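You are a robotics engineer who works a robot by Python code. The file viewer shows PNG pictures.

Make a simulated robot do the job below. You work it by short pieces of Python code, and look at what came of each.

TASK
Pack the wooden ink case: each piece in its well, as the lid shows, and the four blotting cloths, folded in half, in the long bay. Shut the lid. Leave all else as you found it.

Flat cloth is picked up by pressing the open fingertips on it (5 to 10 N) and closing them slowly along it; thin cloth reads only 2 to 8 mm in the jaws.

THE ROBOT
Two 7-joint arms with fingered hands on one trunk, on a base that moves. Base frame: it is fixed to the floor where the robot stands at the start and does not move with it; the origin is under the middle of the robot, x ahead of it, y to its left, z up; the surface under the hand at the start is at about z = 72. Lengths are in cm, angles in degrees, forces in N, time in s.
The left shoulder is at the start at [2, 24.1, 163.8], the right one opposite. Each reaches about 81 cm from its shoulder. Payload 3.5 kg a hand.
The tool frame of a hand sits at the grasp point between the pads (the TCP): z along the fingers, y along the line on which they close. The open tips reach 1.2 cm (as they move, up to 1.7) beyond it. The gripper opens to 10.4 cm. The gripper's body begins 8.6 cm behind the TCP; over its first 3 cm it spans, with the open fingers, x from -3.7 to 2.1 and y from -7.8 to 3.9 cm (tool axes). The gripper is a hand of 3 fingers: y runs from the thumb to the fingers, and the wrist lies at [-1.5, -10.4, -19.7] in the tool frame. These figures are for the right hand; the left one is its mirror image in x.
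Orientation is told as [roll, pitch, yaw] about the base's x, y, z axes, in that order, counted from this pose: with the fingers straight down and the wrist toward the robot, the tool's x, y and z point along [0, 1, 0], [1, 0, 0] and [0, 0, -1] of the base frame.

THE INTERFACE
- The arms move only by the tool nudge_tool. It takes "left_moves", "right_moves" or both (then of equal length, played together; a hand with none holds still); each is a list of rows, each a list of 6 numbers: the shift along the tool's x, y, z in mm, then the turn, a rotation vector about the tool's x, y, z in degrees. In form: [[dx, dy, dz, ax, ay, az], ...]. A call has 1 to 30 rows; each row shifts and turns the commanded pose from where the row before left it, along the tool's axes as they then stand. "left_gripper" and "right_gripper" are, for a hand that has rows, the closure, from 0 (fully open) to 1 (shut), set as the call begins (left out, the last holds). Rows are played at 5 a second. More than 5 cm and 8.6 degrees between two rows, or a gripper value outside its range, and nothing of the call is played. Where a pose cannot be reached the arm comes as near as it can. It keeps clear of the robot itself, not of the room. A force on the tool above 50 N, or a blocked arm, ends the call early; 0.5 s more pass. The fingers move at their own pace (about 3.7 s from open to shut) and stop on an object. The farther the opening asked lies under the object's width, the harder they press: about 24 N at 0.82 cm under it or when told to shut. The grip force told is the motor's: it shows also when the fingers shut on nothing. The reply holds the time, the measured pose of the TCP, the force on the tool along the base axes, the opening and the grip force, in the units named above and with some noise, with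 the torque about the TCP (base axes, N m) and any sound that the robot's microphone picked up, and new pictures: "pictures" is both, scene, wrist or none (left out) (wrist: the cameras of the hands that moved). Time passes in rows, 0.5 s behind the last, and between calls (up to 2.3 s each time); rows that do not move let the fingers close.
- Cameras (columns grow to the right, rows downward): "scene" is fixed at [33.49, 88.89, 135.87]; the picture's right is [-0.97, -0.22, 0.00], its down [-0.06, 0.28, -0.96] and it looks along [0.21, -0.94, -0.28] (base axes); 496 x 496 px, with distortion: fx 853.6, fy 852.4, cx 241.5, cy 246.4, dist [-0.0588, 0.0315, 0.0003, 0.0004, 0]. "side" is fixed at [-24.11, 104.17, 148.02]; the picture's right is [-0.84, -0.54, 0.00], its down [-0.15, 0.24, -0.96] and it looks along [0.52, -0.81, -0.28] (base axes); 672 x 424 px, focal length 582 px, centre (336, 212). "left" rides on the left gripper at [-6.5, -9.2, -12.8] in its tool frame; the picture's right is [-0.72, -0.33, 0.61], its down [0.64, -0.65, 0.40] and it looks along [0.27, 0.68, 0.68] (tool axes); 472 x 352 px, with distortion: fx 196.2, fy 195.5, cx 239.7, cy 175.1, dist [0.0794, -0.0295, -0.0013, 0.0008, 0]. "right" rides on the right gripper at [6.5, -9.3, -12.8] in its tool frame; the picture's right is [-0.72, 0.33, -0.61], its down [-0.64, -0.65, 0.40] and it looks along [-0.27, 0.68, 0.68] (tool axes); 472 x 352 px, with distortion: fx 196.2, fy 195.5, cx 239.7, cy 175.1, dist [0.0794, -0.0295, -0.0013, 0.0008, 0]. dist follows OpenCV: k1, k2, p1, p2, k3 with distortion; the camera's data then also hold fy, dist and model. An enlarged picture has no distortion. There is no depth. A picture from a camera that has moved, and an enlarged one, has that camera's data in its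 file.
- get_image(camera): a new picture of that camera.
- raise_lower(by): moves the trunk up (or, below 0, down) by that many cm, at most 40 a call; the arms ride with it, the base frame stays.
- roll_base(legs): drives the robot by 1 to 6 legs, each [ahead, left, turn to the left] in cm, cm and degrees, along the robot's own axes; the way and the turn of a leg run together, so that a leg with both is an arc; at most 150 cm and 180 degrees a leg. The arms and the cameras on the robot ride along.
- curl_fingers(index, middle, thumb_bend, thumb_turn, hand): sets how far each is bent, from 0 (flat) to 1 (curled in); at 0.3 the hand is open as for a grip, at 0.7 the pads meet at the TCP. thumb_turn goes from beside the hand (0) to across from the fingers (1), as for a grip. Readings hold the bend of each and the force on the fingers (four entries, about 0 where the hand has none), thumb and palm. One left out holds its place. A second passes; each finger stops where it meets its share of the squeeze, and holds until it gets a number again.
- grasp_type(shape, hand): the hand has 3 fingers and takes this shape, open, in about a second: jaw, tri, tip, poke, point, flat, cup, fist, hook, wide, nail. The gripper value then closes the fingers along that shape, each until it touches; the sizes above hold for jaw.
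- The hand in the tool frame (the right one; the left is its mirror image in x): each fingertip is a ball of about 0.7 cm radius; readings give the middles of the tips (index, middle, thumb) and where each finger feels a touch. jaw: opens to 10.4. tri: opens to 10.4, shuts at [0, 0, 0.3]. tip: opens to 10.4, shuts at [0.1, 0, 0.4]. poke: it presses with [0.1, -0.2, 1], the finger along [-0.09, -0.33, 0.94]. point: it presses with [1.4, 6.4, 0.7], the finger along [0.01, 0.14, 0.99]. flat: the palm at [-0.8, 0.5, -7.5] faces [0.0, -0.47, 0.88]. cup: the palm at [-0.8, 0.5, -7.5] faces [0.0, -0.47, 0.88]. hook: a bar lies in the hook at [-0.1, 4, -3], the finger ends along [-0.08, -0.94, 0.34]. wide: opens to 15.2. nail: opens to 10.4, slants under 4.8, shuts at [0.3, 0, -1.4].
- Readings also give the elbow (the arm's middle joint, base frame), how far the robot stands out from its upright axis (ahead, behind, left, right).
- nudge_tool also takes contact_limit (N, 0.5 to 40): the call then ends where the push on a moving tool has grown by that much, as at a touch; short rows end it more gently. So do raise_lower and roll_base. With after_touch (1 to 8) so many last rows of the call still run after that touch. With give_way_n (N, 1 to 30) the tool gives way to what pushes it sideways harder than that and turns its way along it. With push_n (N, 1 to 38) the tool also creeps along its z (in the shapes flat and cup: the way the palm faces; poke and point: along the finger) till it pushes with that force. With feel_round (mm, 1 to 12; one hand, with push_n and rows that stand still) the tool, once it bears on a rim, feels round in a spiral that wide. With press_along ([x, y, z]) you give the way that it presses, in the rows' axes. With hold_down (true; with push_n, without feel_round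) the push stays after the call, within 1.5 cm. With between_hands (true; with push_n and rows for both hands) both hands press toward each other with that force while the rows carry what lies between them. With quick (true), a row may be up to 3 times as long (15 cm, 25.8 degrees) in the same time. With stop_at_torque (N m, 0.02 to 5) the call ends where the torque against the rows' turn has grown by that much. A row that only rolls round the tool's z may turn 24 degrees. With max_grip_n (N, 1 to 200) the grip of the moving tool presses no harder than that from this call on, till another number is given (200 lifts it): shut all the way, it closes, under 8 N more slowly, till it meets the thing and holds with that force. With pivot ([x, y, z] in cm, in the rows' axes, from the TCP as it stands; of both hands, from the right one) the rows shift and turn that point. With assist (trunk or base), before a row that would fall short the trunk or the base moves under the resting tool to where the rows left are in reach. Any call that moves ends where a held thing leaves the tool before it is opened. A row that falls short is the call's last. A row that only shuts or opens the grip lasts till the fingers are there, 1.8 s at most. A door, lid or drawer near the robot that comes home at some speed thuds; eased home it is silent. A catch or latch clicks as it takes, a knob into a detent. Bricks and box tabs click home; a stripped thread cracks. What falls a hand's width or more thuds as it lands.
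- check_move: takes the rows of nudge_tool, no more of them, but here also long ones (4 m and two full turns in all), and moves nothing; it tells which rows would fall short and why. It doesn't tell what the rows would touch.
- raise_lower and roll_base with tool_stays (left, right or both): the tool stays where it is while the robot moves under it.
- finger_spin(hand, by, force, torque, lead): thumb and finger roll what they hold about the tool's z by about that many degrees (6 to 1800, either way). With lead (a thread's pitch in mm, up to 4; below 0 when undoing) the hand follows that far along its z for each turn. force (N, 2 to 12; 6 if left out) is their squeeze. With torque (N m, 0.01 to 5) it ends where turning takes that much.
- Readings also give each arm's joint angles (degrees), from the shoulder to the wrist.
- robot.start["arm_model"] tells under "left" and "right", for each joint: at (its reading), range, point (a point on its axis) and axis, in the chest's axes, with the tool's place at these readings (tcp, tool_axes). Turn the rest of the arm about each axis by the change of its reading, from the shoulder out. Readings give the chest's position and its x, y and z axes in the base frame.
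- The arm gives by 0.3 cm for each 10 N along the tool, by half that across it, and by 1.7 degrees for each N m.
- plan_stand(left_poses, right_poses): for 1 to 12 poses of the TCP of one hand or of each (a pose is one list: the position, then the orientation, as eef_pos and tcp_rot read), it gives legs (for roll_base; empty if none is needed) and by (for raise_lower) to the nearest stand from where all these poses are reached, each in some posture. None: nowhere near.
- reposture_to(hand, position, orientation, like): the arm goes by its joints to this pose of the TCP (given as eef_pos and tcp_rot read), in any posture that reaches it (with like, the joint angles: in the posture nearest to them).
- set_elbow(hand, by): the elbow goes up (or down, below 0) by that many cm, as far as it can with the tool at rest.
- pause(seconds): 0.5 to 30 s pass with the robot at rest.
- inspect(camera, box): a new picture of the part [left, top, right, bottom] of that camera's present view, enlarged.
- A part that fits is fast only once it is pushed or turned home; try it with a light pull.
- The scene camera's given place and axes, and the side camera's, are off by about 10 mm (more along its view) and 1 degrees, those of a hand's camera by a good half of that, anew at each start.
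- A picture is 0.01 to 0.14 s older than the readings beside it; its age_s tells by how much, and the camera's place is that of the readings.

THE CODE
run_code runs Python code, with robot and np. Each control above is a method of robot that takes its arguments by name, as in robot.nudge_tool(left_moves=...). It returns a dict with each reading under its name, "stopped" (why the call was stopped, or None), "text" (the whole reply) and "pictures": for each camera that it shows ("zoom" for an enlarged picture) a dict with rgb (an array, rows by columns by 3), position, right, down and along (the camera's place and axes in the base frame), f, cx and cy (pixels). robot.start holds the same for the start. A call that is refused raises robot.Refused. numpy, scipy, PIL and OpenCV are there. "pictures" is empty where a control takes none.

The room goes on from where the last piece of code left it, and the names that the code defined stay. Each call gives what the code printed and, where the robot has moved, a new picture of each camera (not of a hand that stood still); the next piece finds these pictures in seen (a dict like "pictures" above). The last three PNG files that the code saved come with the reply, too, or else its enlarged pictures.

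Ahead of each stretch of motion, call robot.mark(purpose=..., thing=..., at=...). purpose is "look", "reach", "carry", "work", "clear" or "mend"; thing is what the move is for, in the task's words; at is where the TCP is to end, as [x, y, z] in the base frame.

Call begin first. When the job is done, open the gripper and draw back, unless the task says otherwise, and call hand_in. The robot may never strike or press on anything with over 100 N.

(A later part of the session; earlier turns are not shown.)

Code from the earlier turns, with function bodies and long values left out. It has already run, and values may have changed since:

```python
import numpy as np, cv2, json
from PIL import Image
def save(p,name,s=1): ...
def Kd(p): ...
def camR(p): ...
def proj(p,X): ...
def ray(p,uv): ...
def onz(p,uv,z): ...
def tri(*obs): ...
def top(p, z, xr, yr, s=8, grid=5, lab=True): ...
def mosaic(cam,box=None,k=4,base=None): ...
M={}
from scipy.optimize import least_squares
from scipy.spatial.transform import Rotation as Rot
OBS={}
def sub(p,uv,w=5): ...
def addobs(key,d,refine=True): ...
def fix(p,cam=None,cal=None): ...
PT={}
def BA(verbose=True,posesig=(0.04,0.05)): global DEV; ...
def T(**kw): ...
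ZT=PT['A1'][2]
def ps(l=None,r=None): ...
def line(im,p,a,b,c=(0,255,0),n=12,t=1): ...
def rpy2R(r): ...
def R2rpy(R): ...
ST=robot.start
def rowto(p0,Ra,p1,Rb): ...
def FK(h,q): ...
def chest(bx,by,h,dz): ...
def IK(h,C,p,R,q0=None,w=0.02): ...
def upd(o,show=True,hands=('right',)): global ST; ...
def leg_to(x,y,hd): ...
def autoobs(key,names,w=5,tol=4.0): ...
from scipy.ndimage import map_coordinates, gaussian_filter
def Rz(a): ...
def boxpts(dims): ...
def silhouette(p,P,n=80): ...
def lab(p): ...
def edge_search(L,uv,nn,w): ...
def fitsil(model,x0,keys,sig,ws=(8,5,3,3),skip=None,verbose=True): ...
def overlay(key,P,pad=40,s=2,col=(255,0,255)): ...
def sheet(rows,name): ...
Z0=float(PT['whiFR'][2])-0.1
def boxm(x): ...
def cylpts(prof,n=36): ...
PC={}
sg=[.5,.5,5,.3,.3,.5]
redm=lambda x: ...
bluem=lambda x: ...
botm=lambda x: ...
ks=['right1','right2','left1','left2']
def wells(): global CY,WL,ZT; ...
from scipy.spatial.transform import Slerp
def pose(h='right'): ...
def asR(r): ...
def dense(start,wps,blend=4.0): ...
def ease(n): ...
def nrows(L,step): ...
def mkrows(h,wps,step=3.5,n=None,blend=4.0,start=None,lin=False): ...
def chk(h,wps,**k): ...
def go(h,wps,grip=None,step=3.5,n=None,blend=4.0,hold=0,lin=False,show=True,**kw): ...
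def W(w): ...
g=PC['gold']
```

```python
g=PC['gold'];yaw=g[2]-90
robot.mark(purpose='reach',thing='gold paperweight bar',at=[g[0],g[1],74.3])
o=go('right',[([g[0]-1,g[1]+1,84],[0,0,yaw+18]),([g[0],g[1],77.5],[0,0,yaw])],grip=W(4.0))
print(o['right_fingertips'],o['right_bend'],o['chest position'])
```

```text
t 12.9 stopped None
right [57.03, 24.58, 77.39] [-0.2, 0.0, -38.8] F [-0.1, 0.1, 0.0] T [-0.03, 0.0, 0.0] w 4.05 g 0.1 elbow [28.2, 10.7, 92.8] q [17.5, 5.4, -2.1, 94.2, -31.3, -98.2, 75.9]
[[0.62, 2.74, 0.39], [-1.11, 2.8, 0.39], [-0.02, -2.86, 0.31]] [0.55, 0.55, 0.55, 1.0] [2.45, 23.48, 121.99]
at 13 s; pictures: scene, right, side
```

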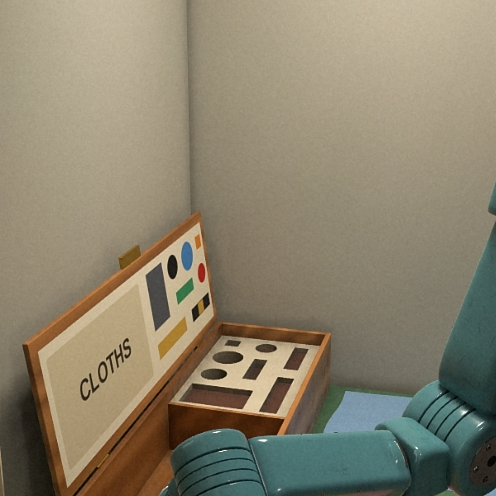

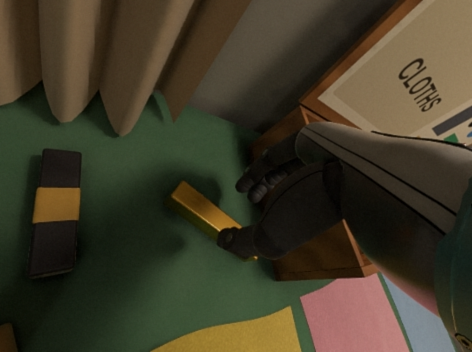

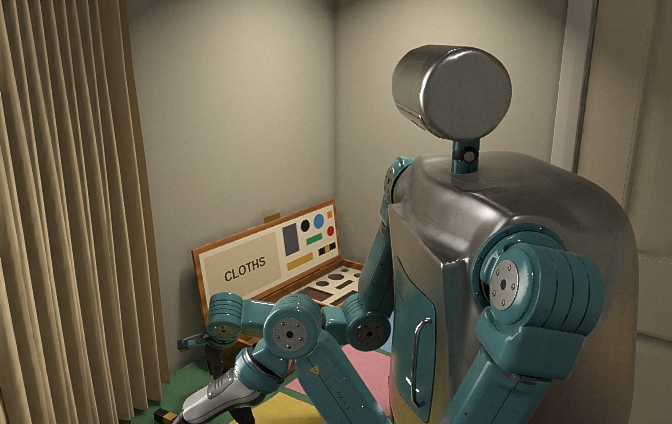

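```python
def shot(key,cam='right',box=None,k=3):
    M[key]=mosaic(cam,box,k);M[key]['tcp']=pose(cam) if cam in('left','right') else None
    return M[key]
def bright(im,g=0.7): return (255*(np.asarray(im)/255.)**g).astype(np.uint8)
shot('right3')
print(autoobs('right3',['yelFR','pinkFL','pinkFR','blueFL','P4','P1'],tol=9))
s=BA();Z0=float(PT['whiFR'][2])-0.1
PC['gold']=fitsil(boxm,PC['gold'],['right1','side0','left0'],sg)
PC['stick']=fitsil(boxm,PC['stick'],['right1','right2','right3'],sg)
im=bright(M['right3']['rgb']);p=fix(M['right3'])
for P in (boxm(PC['gold']),boxm(PC['stick'])):
    cv2.polylines(im,[cv2.convexHull(proj(p,P).round().astype(np.int32))],True,(255,0,255),1)
tp,tR=pose()
for t in ST['right_fingertips']:
    X=tp+tR@t;u=proj(p,X);cv2.circle(im,tuple(u.round().astype(int).tolist()),int(0.7*p['f']/np.linalg.norm(X-p['position'])),(0,255,255),1)
save(im,'a.png')
```

```text
{'yelFR': ([840.0, 894.0], [-0.2, -1.4]), 'pinkFL': ([869.0, 870.0], [0.0, 0.0]), 'pinkFR': ([1090.0, 788.0], [3.9, 2.6]), 'blueFL': ([1100.0, 777.0], [-1.6, 1.3]), 'P4': ([922.0, 280.0], [0.0, -0.0])}
left0 24 rms 0.25 [] [-0.01 -0.    0.01  0.02 -0.02  0.  ]
left1 3 rms 0.13 [] [ 0. -0. -0.  0.  0. -0.]
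left2 2 rms 0.29 [] [ 0.01  0.01 -0.   -0.02  0.01 -0.  ]
right0 33 rms 0.19 [] [-0.    0.01 -0.01 -0.02 -0.    0.  ]
right1 7 rms 0.19 [] [ 0.01  0.   -0.    0.    0.01  0.01]
right2 4 rms 0.24 [] [-0.01 -0.    0.   -0.01  0.    0.02]
right3 3 rms 2.00 [('blueFL', np.float64(2.1)), ('pinkFR', np.float64(2.7))] [ 0.   -0.   -0.01  0.03 -0.01 -0.03]
scene0 35 rms 0.27 [] []
side0 30 rms 0.44 [] []
left [0.16 0.19 0.5  0.3  0.02 0.01] +- [0.17 0.14 0.19 0.09 0.1  0.08]
right [-0.05 -0.01 -0.69  0.11  0.13  0.4 ] +- [0.17 0.12 0.19 0.09 0.08 0.06]
scene [ 0.35  0.04  0.03 -0.61  0.33  0.26] +- [0.18 0.26 0.14 0.05 0.09 0.07]
side [ 0.38 -0.63 -0.47 -0.46 -0.12 -0.17] +- [0.23 0.3  0.16 0.08 0.09 0.07]
tray z, table z [79.92 72.12] [0.26 0.26] A1 sd [0.09 0.08 0.26]
[57.01 24.64 51.25 10.91  1.84  2.19] n [63, 79, 81] med 0.31
[59.11 36.72  2.16  8.14  2.01  1.65] n [77, 77, 36] med 0.43
at 13 s; pictures: a.png
```

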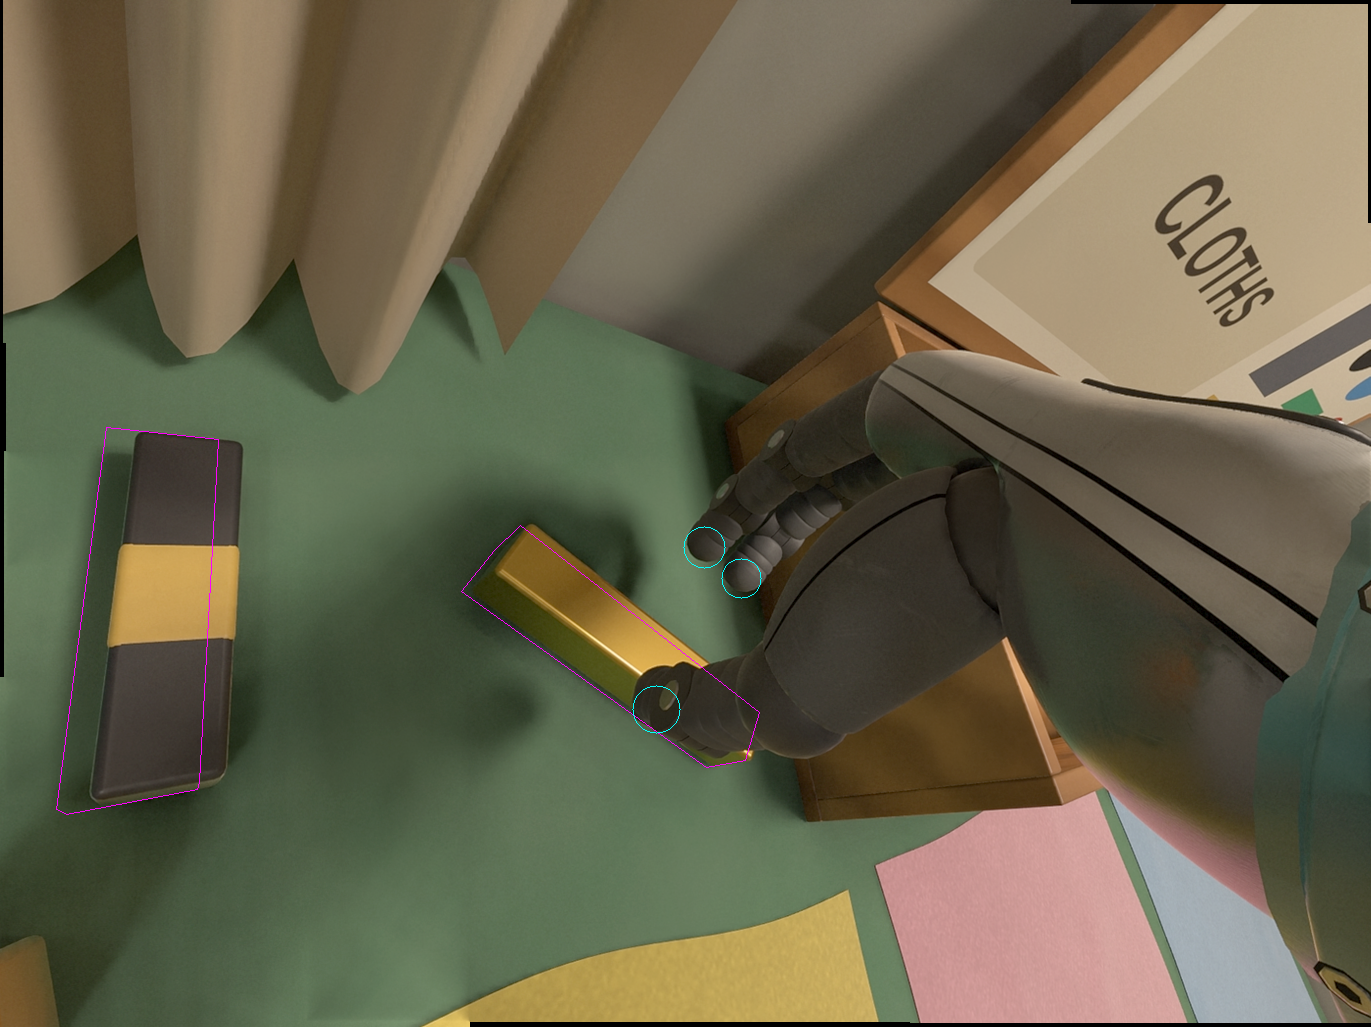

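```python
for n in ['pinkFR','blueFL','yelFR']: OBS.pop(('right3',n),None)
addobs('right3',dict(pinkFL=(875,866),P4=(929,283),yelFR=(849,891),L4=(1249,376),L3=(1262,396)))
def crop(key,uv,r=30,s=5):
    im=M[key]['rgb'];x,y=int(uv[0]),int(uv[1]);c=np.pad(im,((r,r),(r,r),(0,0)))[y:y+2*r,x:x+2*r]
    c=bright(cv2.resize(c,None,fx=s,fy=s,interpolation=cv2.INTER_CUBIC))
    cv2.drawMarker(c,(int((uv[0]-x+r+.5)*s),int((uv[1]-y+r+.5)*s)),(255,0,255),0,10,1);return c
s=BA();Z0=float(PT['whiFR'][2])-0.1
p=fix(M['right3']);im=bright(M['right3']['rgb'])
PC['gold']=fitsil(boxm,PC['gold'],['right1','side0','left0'],sg)
PC['stick']=fitsil(boxm,[59.03,36.68,1.63,7.86,1.93,1.95],['right1','right2'],sg)
for P in (boxm(PC['gold']),boxm(PC['stick'])):
    cv2.polylines(im,[cv2.convexHull(proj(p,P).round().astype(np.int32))],True,(255,0,255),1)
for t in ST['right_fingertips']:
    X=tp+tR@t;u=proj(p,X);cv2.circle(im,tuple(u.round().astype(int).tolist()),int(0.7*p['f']/np.linalg.norm(X-p['position'])),(0,255,255),1)
save(im[380:900,0:900],'a.png',1.5)
sheet([[crop('right3',OBS[('right3',n)]) for n in ['pinkFL','P4','yelFR','L4','L3']]],'b.png')
```

```text
left0 24 rms 0.15 [] [-0.01 -0.01  0.01  0.01 -0.01 -0.  ]
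left1 3 rms 0.17 [] [0.   0.   0.   0.   0.   0.01]
left2 2 rms 0.24 [] [ 0.01  0.   -0.01 -0.01  0.01 -0.  ]
right0 33 rms 0.16 [] [-0.    0.01  0.   -0.01 -0.01 -0.01]
right1 7 rms 0.15 [] [ 0.   -0.   -0.    0.   -0.01 -0.  ]
right2 4 rms 0.17 [] [ 0.   -0.01  0.    0.    0.01  0.02]
right3 5 rms 0.15 [] [-0.   -0.   -0.01  0.01  0.01  0.  ]
scene0 35 rms 0.21 [] []
side0 30 rms 0.42 [] []
left [0.25 0.17 0.36 0.36 0.09 0.1 ] +- [0.17 0.13 0.19 0.09 0.1  0.07]
right [-0.1   0.11 -0.87  0.01  0.28  0.49] +- [0.17 0.12 0.18 0.08 0.07 0.06]
scene [ 0.4  -0.05  0.31 -0.6   0.43  0.31] +- [0.17 0.26 0.13 0.05 0.09 0.07]
side [ 0.38 -0.71 -0.19 -0.46 -0.02 -0.14] +- [0.22 0.3  0.16 0.07 0.08 0.07]
tray z, table z [80.06 72.28] [0.26 0.26] A1 sd [0.07 0.07 0.26]
[56.87 24.42 51.17 10.89  1.83  2.19] n [63, 80, 81] med 0.34
[59.12 36.62  1.17  8.35  1.82  1.4 ] n [73, 59] med 0.34
at 13 s; pictures: a.png, b.png
```

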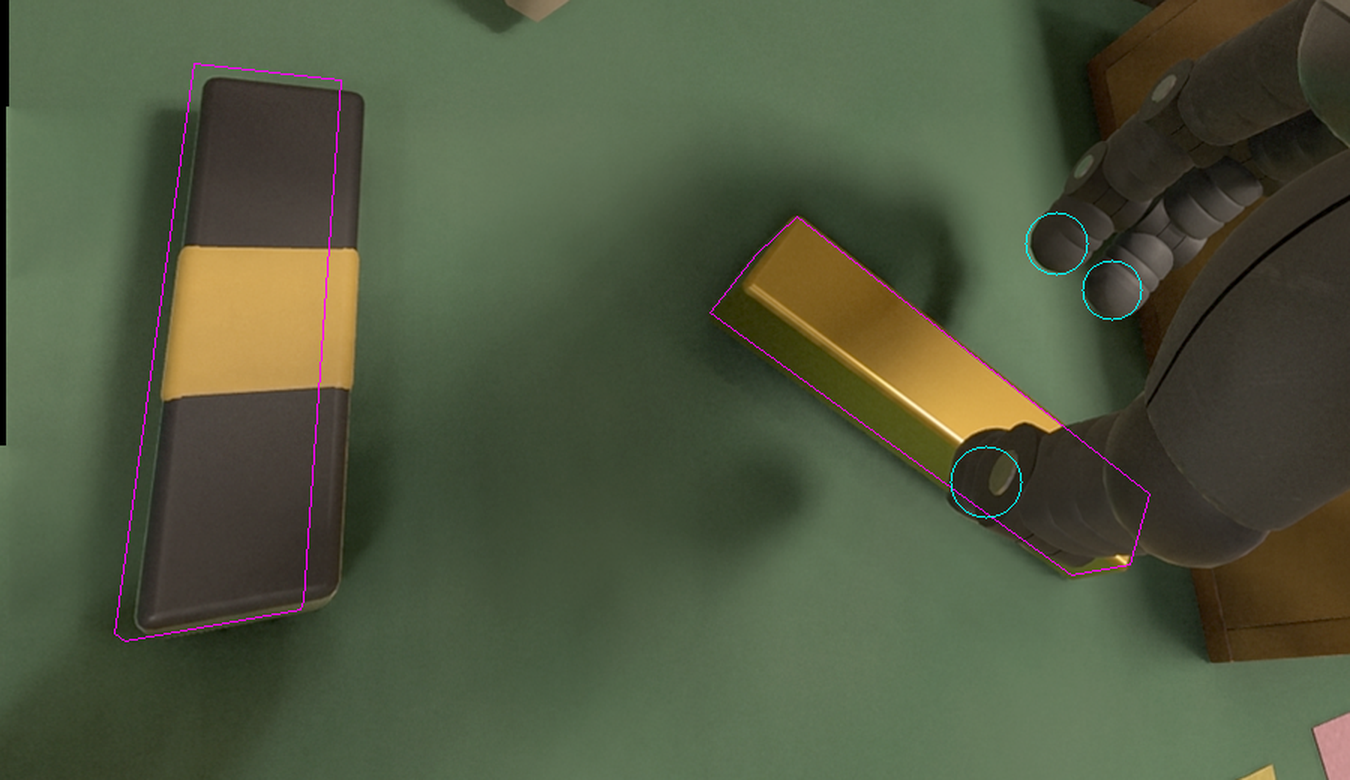

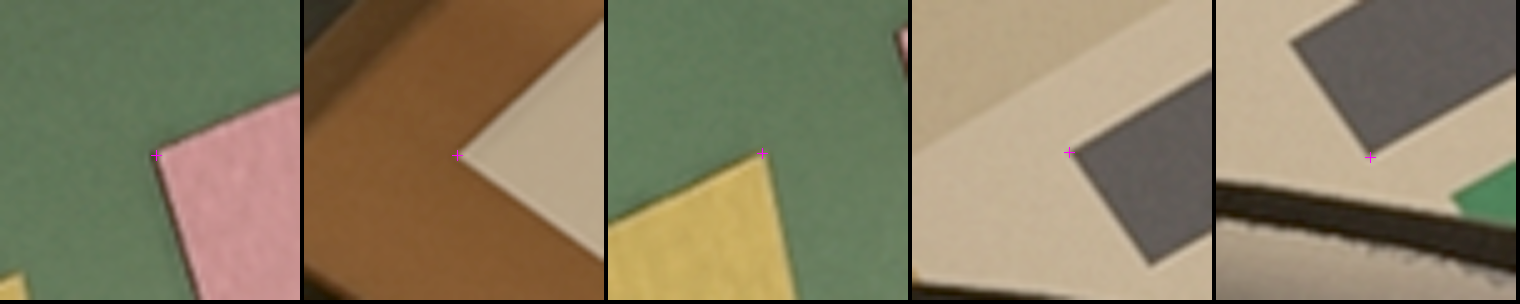

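```python
sh=np.array([-0.17,-0.25])
def shf(x): x=np.array(x,float);x[:2]+=sh;return x
sg2=[.3,.3,3,.06,.06,.12]
PC['gold']=fitsil(boxm,[56.87,24.42,51.2,10.95,2.0,2.15],['right1','side0','left0','right3'],sg2,skip=lambda k,uv,X:k=='right3' and uv[0]>625)
PC['stick']=fitsil(boxm,shf([59.03,36.68,1.63,7.9,1.93,1.95]),['right1','right2','right3'],sg2)
PC['seal']=fitsil(boxm,shf([51.79,38.72,14.4,1.92,1.92,5.1]),['right1','right2'],sg2)
PC['stone']=fitsil(boxm,shf(PC['stone']),ks,sg2)
PC['red']=fitsil(redm,shf(PC['red']),ks,[.3,.3,.1,.2])
bluem=lambda x: cylpts([(x[2],0.05),(x[2],x[3]),(x[4],x[5])])+[x[0],x[1],Z0]
PC['blue']=fitsil(bluem,shf([59.91,46.94,2.27,2.9,1.5,3.9]),ks,[.3,.3,.05,.2,.1,.2])
PC['bottle']=fitsil(botm,shf(PC['bottle']),ks,[.3,.3,.05,.2,.1,.2])
off=None
def wells():
    global ZT,WL,CY
    ZT=float(PT['A1'][2]);old=WL;WL={}
    for n,c in dict(stone='A',gold='B',green='C',stick='D',seal='E').items():
        WL[n]=np.mean([PT[c+str(i)] for i in range(1,5)],0)
    d=(PT['B1']-PT['B2'])+(PT['B4']-PT['B3'])+(PT['D1']-PT['D2'])+(PT['D4']-PT['D3'])+(PT['C1']-PT['C2'])+(PT['C4']-PT['C3'])
    CY=float(np.degrees(np.arctan2(-d[0],d[1])))
    cm=lambda x: cylpts([(x[2],0)],48)+[x[0],x[1],ZT]
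    off=WL['green']-old['green']
    for n,r in dict(bottle=1.98,blue=2.43,red=1.73).items():
        x=fitsil(cm,[*(old[n]+off)[:2],r],['right0','scene0'],[.3,.3,.2],verbose=False);WL[n]=np.array([x[0],x[1],ZT])
    print('CY %.2f'%CY,{k:v.round(2).tolist() for k,v in WL.items()})
wells()
g=PC['gold'];yaw=g[2]-90
zg=Z0+g[5]-0.65+0.35
robot.mark(purpose='reach',thing='gold paperweight bar',at=[g[0],g[1],zg])
o=go('right',[([g[0],g[1],zg],[0,0,yaw])],step=1.2,contact_limit=8)
if not o['stopped']:
    o=robot.nudge_tool(right_moves=[[0]*6],right_gripper=1.0);upd(o);print(o['text'])
```

```text
[56.83 24.48 51.07 10.91  1.98  2.18] n [79, 79, 80, 38] med 0.54
[58.79 36.35  1.34  7.8   1.91  2.14] n [80, 70, 65] med 0.68
[51.67 38.48 14.79  1.89  1.93  5.1 ] n [79, 79] med 0.16
[59.08 60.21 -1.87  8.88  5.49  2.35] n [74, 72, 80, 79] med 0.19
[53.77 48.32  1.58  2.46] n [88, 81, 80, 80] med 0.3
[59.81 46.65  2.29  2.99  1.47  3.7 ] n [81, 77, 78, 74] med 0.5
[60.42 53.43  1.79  3.42  1.03  5.35] n [72, 74, 72, 71] med 0.4
CY -3.53 {'stone': [60.19, -17.56, 80.06], 'gold': [51.84, -19.76, 80.06], 'green': [56.58, -27.36, 80.06], 'stick': [51.06, -32.43, 80.06], 'seal': [62.05, -36.21, 80.06], 'bottle': [62.29, -24.4, 80.06], 'blue': [61.6, -30.67, 80.06], 'red': [56.41, -35.36, 80.06]}
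t 14.7 stopped None
right [56.82, 24.54, 74.05] [0.2, -0.4, -38.8] F [-0.3, 0.3, 0.6] T [-0.04, 0.0, 0.01] w 4.05 g 0.1 elbow [29.4, 8.7, 93.0] q [16.7, 10.5, -8.7, 88.8, -25.7, -95.3, 85.3]
t 16.5 stopped None
right [56.8, 24.54, 74.03] [0.2, -0.3, -38.8] F [-0.9, -0.3, 0.3] T [-0.03, -0.08, 0.0] w 1.8 g 23.8 elbow [29.4, 8.7, 93.0] q [16.7, 10.5, -8.7, 88.8, -25.7, -95.3, 85.3]
time: 16.5
left_eef_pos: [23.4, 58.23, 94.62]
left_tcp_rot: [-0.1, 0.0, 42.3]
left_ft_force: [-0.5, -0.3, 0.2]
left_mean force: [-0.41, -0.33, 0.15]
left_ft_torque: [0.02, -0.05, 0.02]
left_gripper_width: 10.37
left_grip_force: 0.0
left_shape: jaw
left_bend: [0.3, 0.3, 0.3, 0.97]
left_finger forces: [0.1, 0.0, 0.0, 0.0, 0.1, 0.0]
left_fingertips: [[-0.65, 5.77, 0.31], [1.07, 5.94, 0.38], [0.03, -5.95, 0.23]]
left_joint angles: [21.0, -2.9, -23.2, 130.5, -11.9, -110.0, 16.6]
left_elbow: [-3.11, 47.4, 93.3]
right_eef_pos: [56.8, 24.54, 74.03]
right_tcp_rot: [0.2, -0.3, -38.8]
right_ft_force: [-0.9, -0.3, 0.3]
right_mean force: [-0.24, 0.04, 0.57]
right_ft_torque: [-0.03, -0.08, 0.0]
right_gripper_width: 1.8
right_grip_force: 23.8
right_shape: jaw
right_bend: [0.64, 0.64, 0.63, 1.0]
right_finger forces: [14.3, 7.4, 0.0, 0.0, 21.8, 0.0]
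right_fingertips: [[0.61, 1.63, 0.37], [-1.07, 1.57, 0.32], [0.0, -1.49, 0.21]]
right_touch: [[0.6, 1.17, 0.39], [-1.07, 1.21, 0.33], [0.01, -0.99, 0.15]]
right_joint angles: [16.7, 10.5, -8.7, 88.8, -25.7, -95.3, 85.3]
right_elbow: [29.4, 8.7, 93.0]
right joints allow a turn about the tool's z of: [110.0, -250.0]
trunk travel left (down, up): [-31.4, 44.0]
robot x, y, heading: [-1.14, 20.42, 42.3]
stands out: [52.0, 24.0, 30.0, 42.0]
chest position: [2.45, 23.47, 122.0]
chest axes: [[0.7342, 0.6689, -0.1164], [-0.6734, 0.7392, 0.0], [0.086, 0.0783, 0.9932]]
at 17 s; pictures: scene, right, side
```

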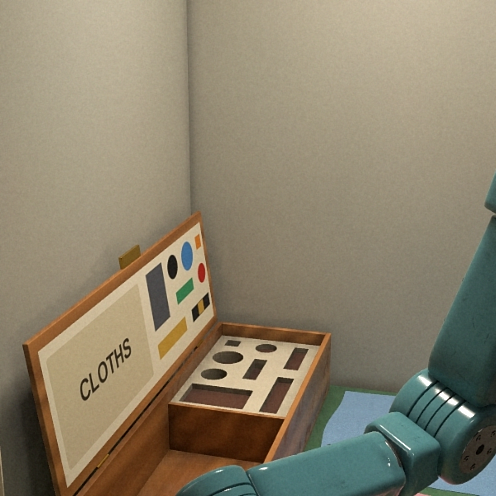

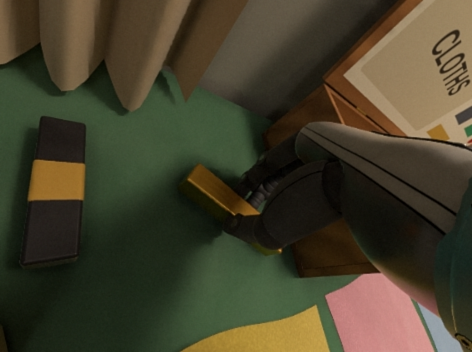

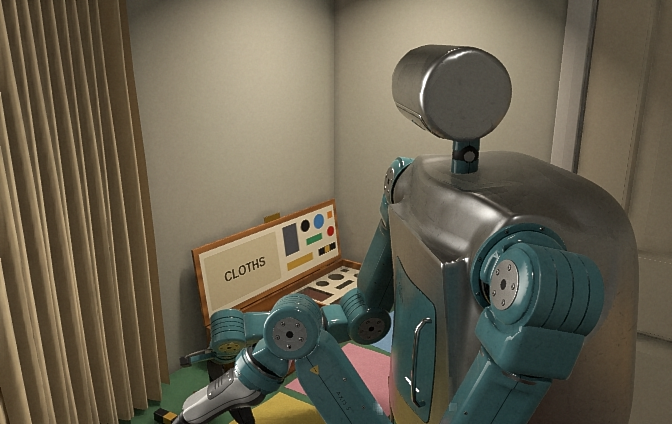

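```python
GR={}
def Tbox(x): return np.array([x[0],x[1],Z0+x[5]/2]),Rz(x[2])
def inhand(pw,Rw): 
    tp,tR=pose();return tR.T@(pw-tp),tR.T@Rw
GR['gold']=inhand(*Tbox(PC['gold']));print(GR['gold'])
p,R=pose();w=WL['gold']
wps=[(p+[0,0.5,13],[0,0,-32]),([55.5,0,87],[0,0,-15]),([w[0]+.3,w[1]+1.5,86],[0,0,CY]),([w[0],w[1],83.6],[0,0,CY])]
t=chk('right',wps)
if 'every row' in t:
    robot.mark(purpose='carry',thing='gold paperweight bar',at=[w[0],w[1],81.3])
    o=go('right',wps);print(o['right_fingertips'],o['right_finger forces'])
```

```text
(array([-0.03,  0.06,  0.77]), array([[ 1.  ,  0.  ,  0.  ],
       [ 0.  , -1.  ,  0.01],
       [ 0.  , -0.01, -1.  ]]))
20 every row is in reach
right fingertips at the last pose, as now bent (base frame): [[53.5, -19.3, 83.1], [53.4, -21.0, 83.2], [50.4, -19.7, 83.3]]
t 20.9 stopped None
right [51.87, -19.82, 83.5] [-0.1, 0.2, -3.5] F [0.0, 0.0, -4.6] T [-0.01, -0.02, 0.01] w 1.7 g 24.7 elbow [13.7, -17.5, 105.2] q [-48.3, 22.3, 63.8, 106.2, 54.6, -52.5, 2.6]
[[0.66, 1.52, 0.39], [-0.98, 1.54, 0.35], [0.13, -1.43, 0.15]] [13.8, 7.5, 0.1, 0.1, 21.1, 0.0]
at 21 s; pictures: scene, right, side
```

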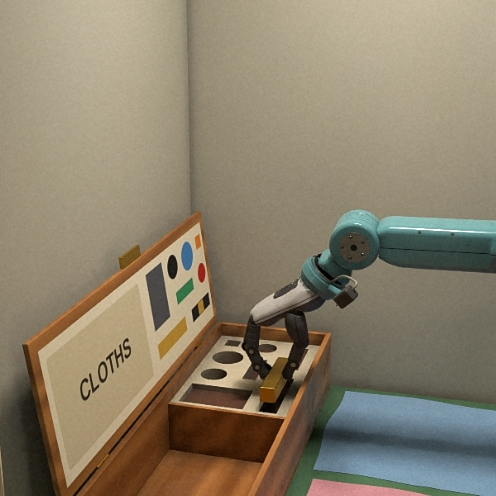

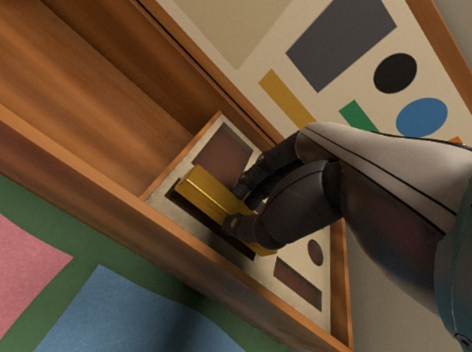

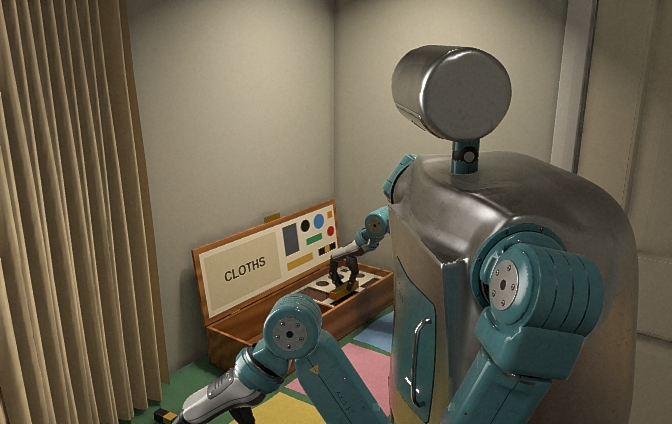

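```python
shot('right4','right',[100,60,380,352],4)
shot('scene4','scene',[160,260,360,430],5)
shot('side4','side',[290,230,400,320],6)
print(autoobs('right4',['A1','A4','B1','B4','D2','D3','D4','G1','G4','L3','L4','blueFL','pinkFR'],tol=6))
def box6(x,dims): return boxpts(dims)@Rot.from_euler('xyz',x[3:6],degrees=True).as_matrix().T+x[:3]
def heldguess(n):
    tp,tR=pose();return np.concatenate([tp+tR@GR[n][0],Rot.from_matrix(tR@GR[n][1]).as_euler('xyz',degrees=True)])
x=heldguess('gold');print(x)
def full(key,Ps,s=1,box=None):
    p=fix(M[key]);im=bright(p['rgb'])
    for P in Ps:
        cv2.polylines(im,[cv2.convexHull((proj(p,P)*16).round().astype(np.int32))],True,(255,0,255),1,cv2.LINE_AA,4)
    return im
P=box6(x,PC['gold'][3:6])
save(full('right4',[P]),'a.png');save(full('scene4',[P]),'b.png');save(full('side4',[P]),'c.png')
```

```text
{'A1': ([478.0, 235.0], [0.7, 1.8]), 'A4': ([346.0, 400.0], [0.3, 1.2]), 'B1': ([300.0, 458.0], [0.3, 1.0]), 'B4': ([241.0, 532.0], [0.1, 1.1]), 'D2': ([861.0, 903.0], [-0.9, 1.3]), 'D3': ([858.0, 981.0], [-0.4, 2.7]), 'D4': ([672.0, 845.0], [-0.7, 1.5]), 'G1': ([664.0, 29.0], [0.9, 2.1]), 'G4': ([612.0, 85.0], [0.5, 2.1]), 'L3': ([845.0, 127.0], [0.1, 2.7])}
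[ 51.92 -19.86  82.73   0.5    0.3   86.37]
at 21 s; pictures: a.png, b.png, c.png
```

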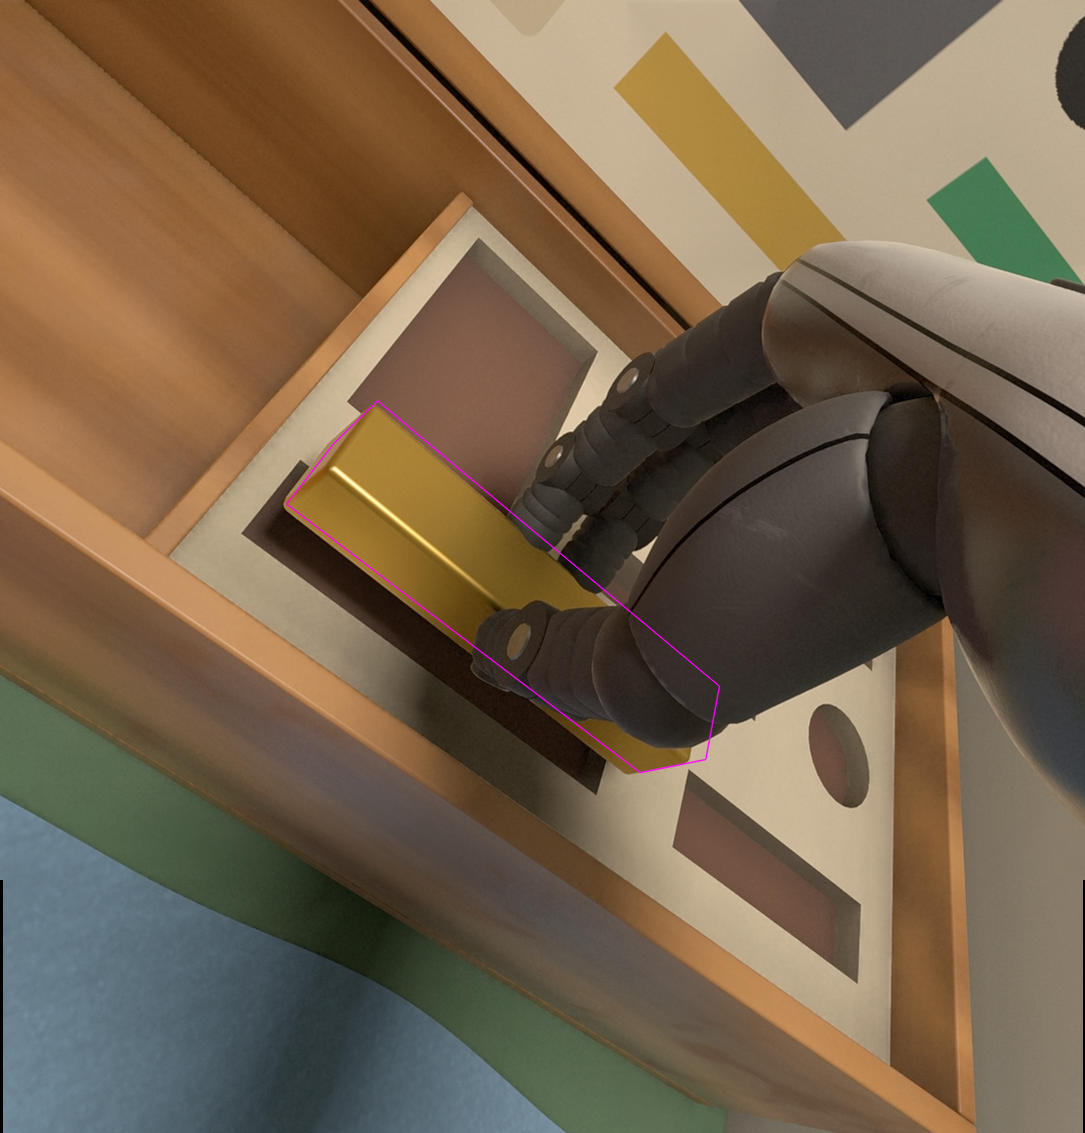

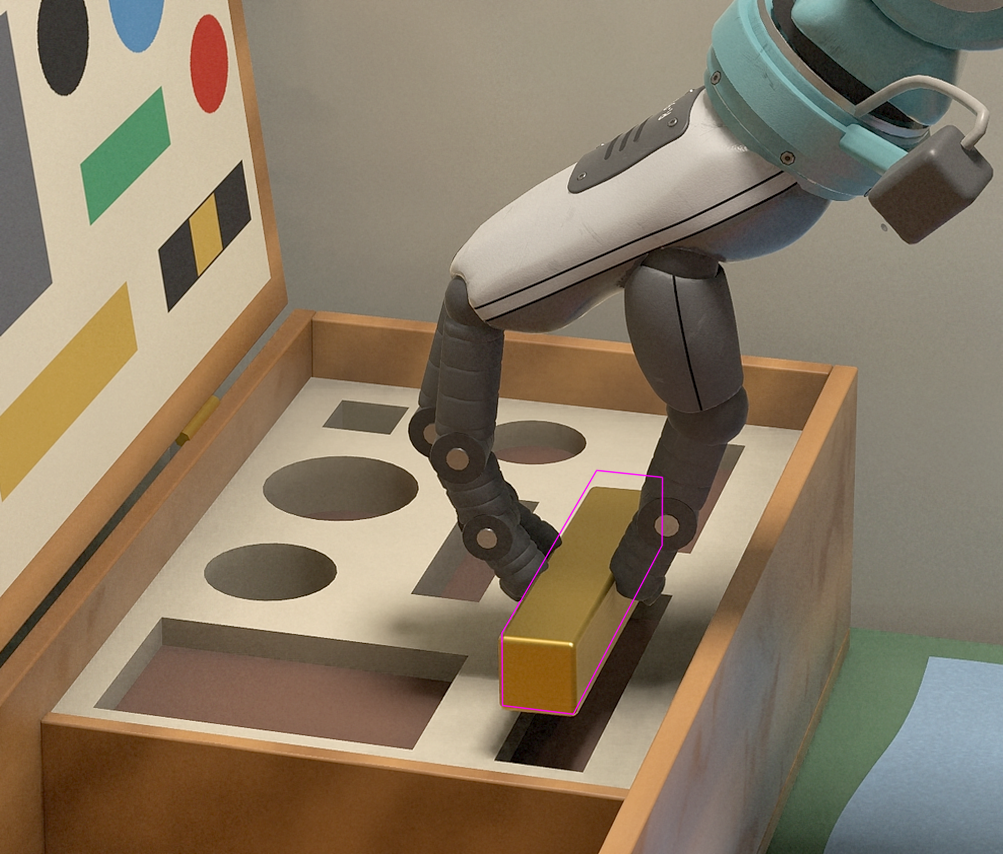

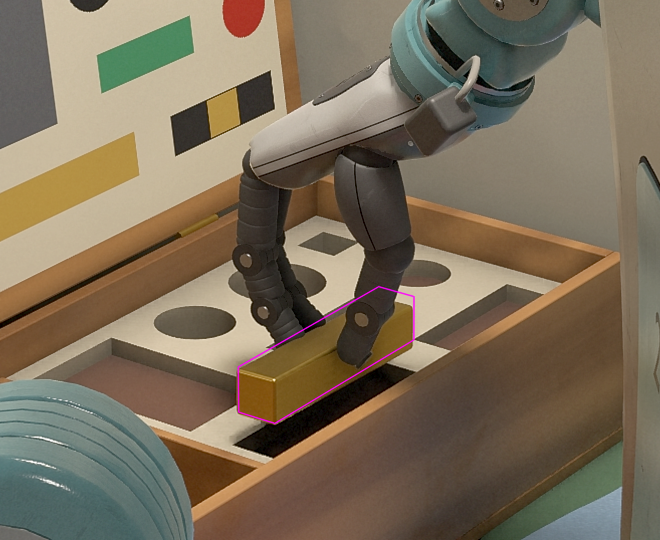

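```python
print(autoobs('right4',['B3','D1','A2'],tol=6))
s=BA();wells()
def fingerskip(k,uv,X):
    tp,tR=pose();t=tR.T@(X-tp)
    if k.startswith('right'): return (-4.5<t[0]<2 and t[2]<1.2) or (-3<t[0]<0.8)
    return abs(t[0])<2 or (t[0]<0 and t[1]<0 and t[2]<0.6)
x0=heldguess('gold');x0[2]-=.25;x0[4]-=2
x=fitsil(lambda x:box6(x,PC['gold'][3:6]),x0,['right4','scene4','side4'],[.3,.3,.3,3,3,3],ws=(10,6,4,3),skip=fingerskip)
P=box6(x,PC['gold'][3:6]);print(P)
sheet([[overlay(k,P,25,1.6) for k in ['right4','scene4','side4']]],'a.png')
tp,tR=pose();sc=fix(M['scene4'])
def onplane(p,uv,p0,n):
    v=ray(p,uv);return p['position']+v*((p0-p['position'])@n)/(v@n)
for n,uv,xo in [('idx PIP out',(430,458),.9),('idx DIP out',(462,538),.7),('idx DIP',(486,538),1.5),('idx PIP',(457,458),1.7),('idx MCP out',(448,275),1),('mid PIP out',(408,432),-1.5),('thumb IP out',(698,524),0),('thumb IP',(667,524),.9),('thumb MCP out',(748,410),0),('nail',(663,592),0),('flange',(712,50),-1.5)]:
    print(n,tR.T@(onplane(sc,uv,tp+tR@[xo,0,0],tR[:,0])-tp))
print('front inner rim',onz(sc,(713,620),81.9),onz(sc,(631,798),81.9), 'tray edge',onz(sc,(797,431),ZT))
print(T(scene4=(826,371),right4=(957,1110)))
```

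```text
{'B3': ([596.0, 793.0], [-0.4, 1.4]), 'D1': ([689.0, 768.0], [0.0, -0.0]), 'A2': ([597.0, 350.0], [0.4, 1.5])}
left0 24 rms 0.19 [] [-0.   -0.01  0.01  0.02 -0.01 -0.  ]
left1 3 rms 0.16 [] [ 0.    0.    0.   -0.    0.    0.01]
left2 2 rms 0.26 [] [ 0.    0.   -0.   -0.01  0.01 -0.  ]
right0 33 rms 0.16 [] [ 0.    0.02  0.   -0.03 -0.    0.01]
right1 7 rms 0.16 [] [-0.  0. -0.  0. -0.  0.]
right2 4 rms 0.20 [] [ 0.   -0.    0.   -0.    0.01  0.03]
right3 5 rms 0.17 [] [-0.01 -0.   -0.01  0.    0.    0.01]
right4 12 rms 0.19 [] [ 0.   -0.02 -0.01  0.03 -0.   -0.05]
scene0 35 rms 0.19 [] []
side0 30 rms 0.45 [] []
left [0.26 0.18 0.35 0.37 0.08 0.11] +- [0.17 0.13 0.19 0.08 0.1  0.07]
right [-0.1   0.1  -0.87  0.01  0.28  0.48] +- [0.16 0.12 0.18 0.07 0.06 0.05]
scene [ 0.37 -0.05  0.3  -0.6   0.45  0.31] +- [0.15 0.26 0.13 0.04 0.07 0.07]
side [ 0.35 -0.73 -0.22 -0.47 -0.01 -0.14] +- [0.2  0.3  0.15 0.07 0.07 0.07]
tray z, table z [80.05 72.27] [0.26 0.26] A1 sd [0.06 0.06 0.26]
CY -3.56 {'stone': [60.19, -17.57, 80.05], 'gold': [51.84, -19.77, 80.05], 'green': [56.58, -27.37, 80.05], 'stick': [51.05, -32.44, 80.05], 'seal': [62.04, -36.23, 80.05], 'bottle': [62.29, -24.4, 80.05], 'blue': [61.61, -30.68, 80.05], 'red': [56.41, -35.37, 80.05]}
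[ 51.93 -19.79  82.45   6.8   -1.46  86.48] n [37, 39, 45] med 0.48
[[ 52.45 -25.25  81.11]
 [ 52.71 -25.32  83.28]
 [ 50.49 -25.13  81.35]
 [ 50.74 -25.21  83.51]
 [ 53.12 -14.37  81.39]
 [ 53.38 -14.44  83.56]
 [ 51.16 -14.25  81.63]
 [ 51.41 -14.32  83.79]]
idx PIP out [ 0.9   4.32 -3.09]
idx DIP out [ 0.7   3.45 -0.65]
idx DIP [ 1.5   2.54 -1.13]
idx PIP [ 1.7   3.32 -3.55]
idx MCP out [ 1.    3.75 -8.7 ]
mid PIP out [-1.5   5.64 -2.71]
thumb IP out [ 0.   -3.18 -1.57]
thumb IP [ 0.9  -2.49 -1.89]
thumb MCP out [-0.   -4.54 -5.17]
nail [ 0.   -2.21  0.64]
flange [ -1.5   -3.07 -15.02]
front inner rim [ 48.3  -20.19  81.9 ] [48.87 -9.53 81.9 ] tray edge [ 48.17 -37.97  80.05]
(array([ 47.18, -37.4 ,  82.43]), array([0.06, 0.06]))
at 21 s; pictures: a.png
```

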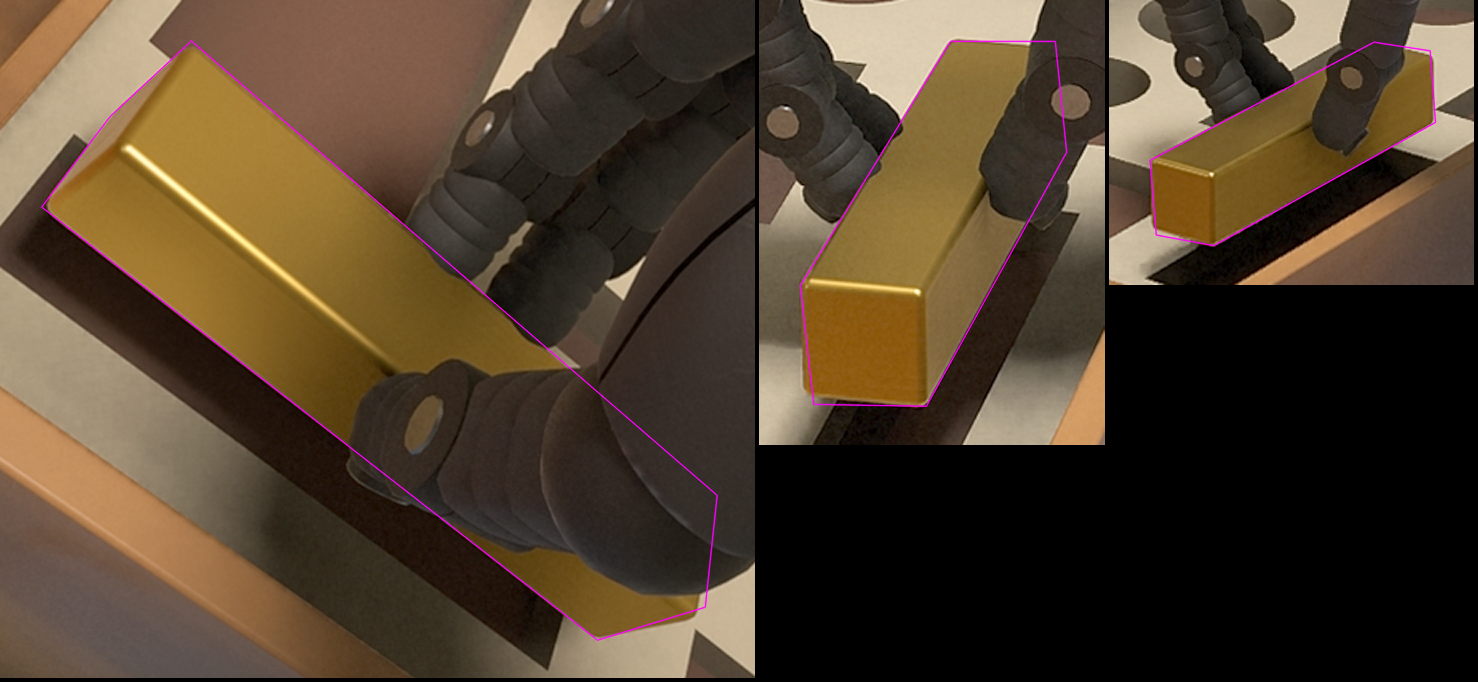

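```python
x0=np.array([51.9,-19.8,82.45,0,-1.5,86.48])
x=fitsil(lambda x:box6(x,PC['gold'][3:6]),x0,['right4','scene4','side4'],[.2,.2,.2,.3,1,1],ws=(5,4,3),skip=fingerskip)
w=WL['gold'];p,R=pose()
tgt=np.array([p[0]+w[0]-x[0]+0.03,p[1]+w[1]-x[1],81.3]);print(tgt)
Rt=Rz(CY+90-x[5])@R
o=go('right',[(tgt+[0,0,1.4],Rt),(tgt,Rt)],step=0.5,contact_limit=4,lin=True,blend=0.3)
print(o['right_fingertips'],o['right_finger forces'],o.get('right_touch'))
shot('scene5','scene',[230,330,340,430],5);save(bright(M['scene5']['rgb']),'a.png')
```

```text
[ 51.92 -19.79  82.46   5.94  -1.62  86.57] n [39, 38, 45] med 0.46
[ 51.82 -19.8   81.3 ]
t 22.6 stopped None
right [51.86, -19.8, 81.34] [0.3, 0.3, -3.5] F [0.1, 0.4, -3.6] T [-0.08, 0.0, 0.01] w 1.7 g 23.7 elbow [13.9, -17.0, 104.4] q [-46.6, 21.9, 61.3, 103.1, 54.0, -49.9, 0.9]
[[0.66, 1.52, 0.39], [-0.95, 1.61, 0.3], [0.16, -1.48, 0.3]] [13.7, 8.0, 0.0, 0.1, 21.4, 0.0] [[0.67, 1.07, 0.42], [-0.98, 1.09, 0.28], [0.11, -1.08, 0.34]]
at 23 s; pictures: scene, right, side, a.png
```

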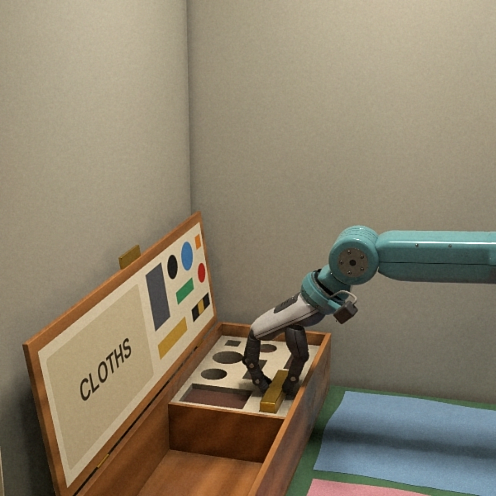

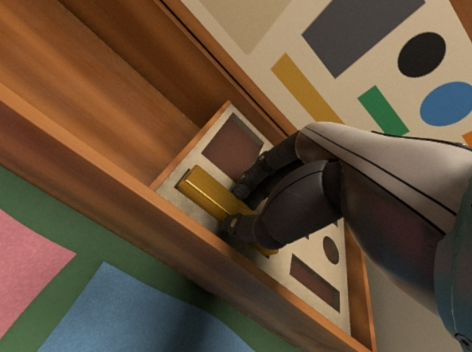

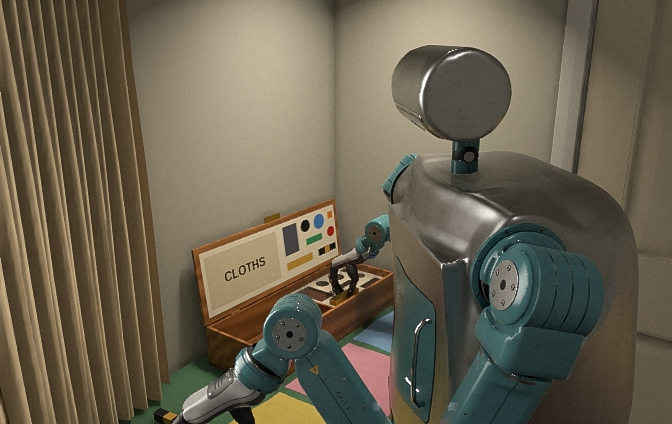

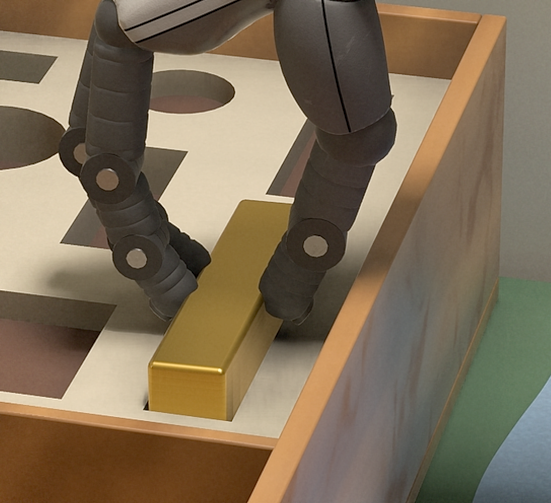

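```python
robot.mark(purpose='clear',thing='gold paperweight bar',at=[52,-19.8,85])
o=robot.curl_fingers(index=0.59,middle=0.59,thumb_bend=0.615,hand='right');upd(o);print(o['right_fingertips'],o['right_finger forces'],o['right_bend'])
p,R=pose()
o=go('right',[(p+[0.15,0,3.5],R)],step=1.5)
shot('scene5','scene',[230,330,340,430],5);save(bright(M['scene5']['rgb']),'a.png')
```

```text
t 23.6 stopped None
right [51.85, -19.8, 81.3] [0.3, 0.3, -3.5] F [0.1, 0.8, 0.2] T [-0.11, 0.01, -0.05] w 2.72 g 0.1 elbow [13.9, -17.0, 104.4] q [-46.5, 21.9, 61.2, 103.0, 54.0, -49.8, 0.8]
[[0.59, 2.17, 0.38], [-1.12, 2.19, 0.38], [-0.09, -1.99, 0.37]] [0.0, 0.0, 0.0, 0.0, 0.1, 0.1] [0.59, 0.58, 0.61, 1.0]
t 24.9 stopped None
right [51.98, -19.74, 84.81] [0.3, 0.3, -3.5] F [-0.4, 0.4, -0.8] T [-0.07, -0.1, -0.03] w 2.62 g 0.0 elbow [13.7, -17.9, 105.8] q [-49.3, 22.9, 65.4, 107.4, 55.9, -54.1, 3.5]
at 25 s; pictures: scene, right, side, a.png
```

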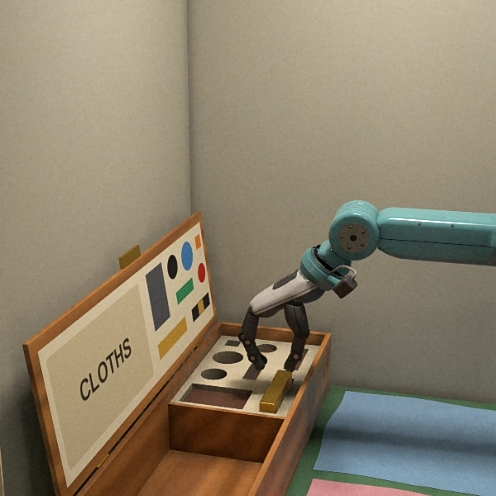

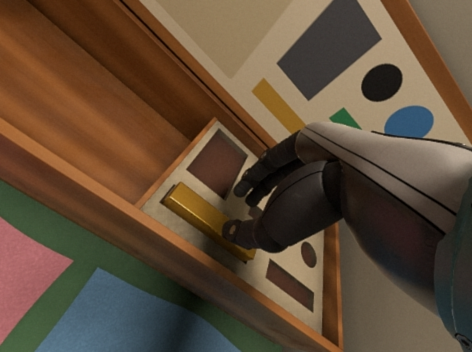

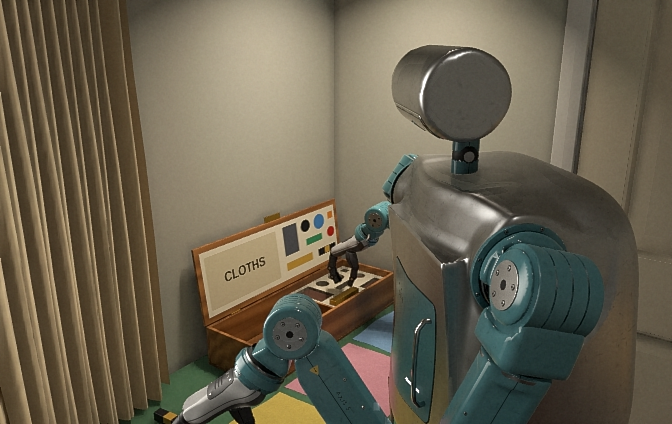

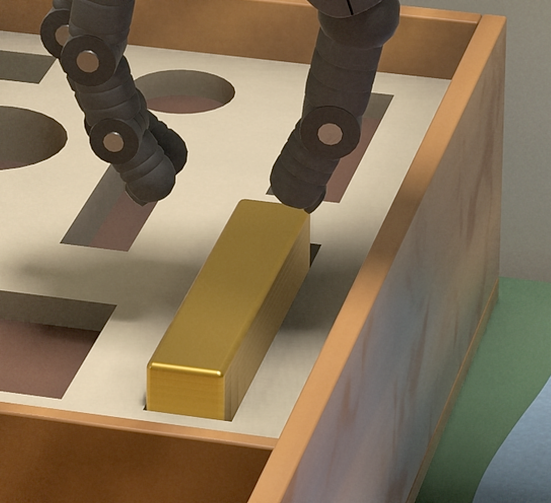

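```python
def toolpos(c,R,t): return np.array(c)-R@np.array(t)   # TCP position that puts tool point t at c
b=PC['blue'];Rg=rpy2R([0,0,50])
pg=toolpos([b[0],b[1],Z0+2.45],Rg,[-0.15,0,0.35]);print(pg)
wps=[([54,-8,88],[0,0,5]),([56.5,36,86],[0,0,42]),(pg+[0,0,8],Rg),(pg+[0,0,3.5],Rg)]
t=chk('right',wps+[(pg,Rg)])
if 'every row' in t:
    robot.mark(purpose='reach',thing='blue water pot',at=pg.tolist())
    o=go('right',wps,grip=W(6.2),step=4)
    shot('right6','right',[60,40,400,352],3);save(full('right6',[bluem(PC['blue']),botm(PC['bottle']),redm(PC['red']),boxm(PC['stone'])]),'a.png')
```

```text
[59.7  46.75 74.97]
24 every row is in reach
right fingertips at the last pose, as now bent (base frame): [[60.9, 48.6, 74.4], [62.2, 47.6, 74.4], [58.7, 45.1, 74.5]]
t 29.6 stopped None
right [59.91, 46.67, 78.31] [-0.2, 0.1, 50.0] F [0.1, 0.4, 0.0] T [-0.06, 0.01, 0.02] w 6.05 g 0.1 elbow [38.9, 14.4, 99.1] q [41.5, 16.2, -27.1, 66.4, 21.0, -56.7, 10.9]
at 30 s; pictures: scene, right, side, a.png
```

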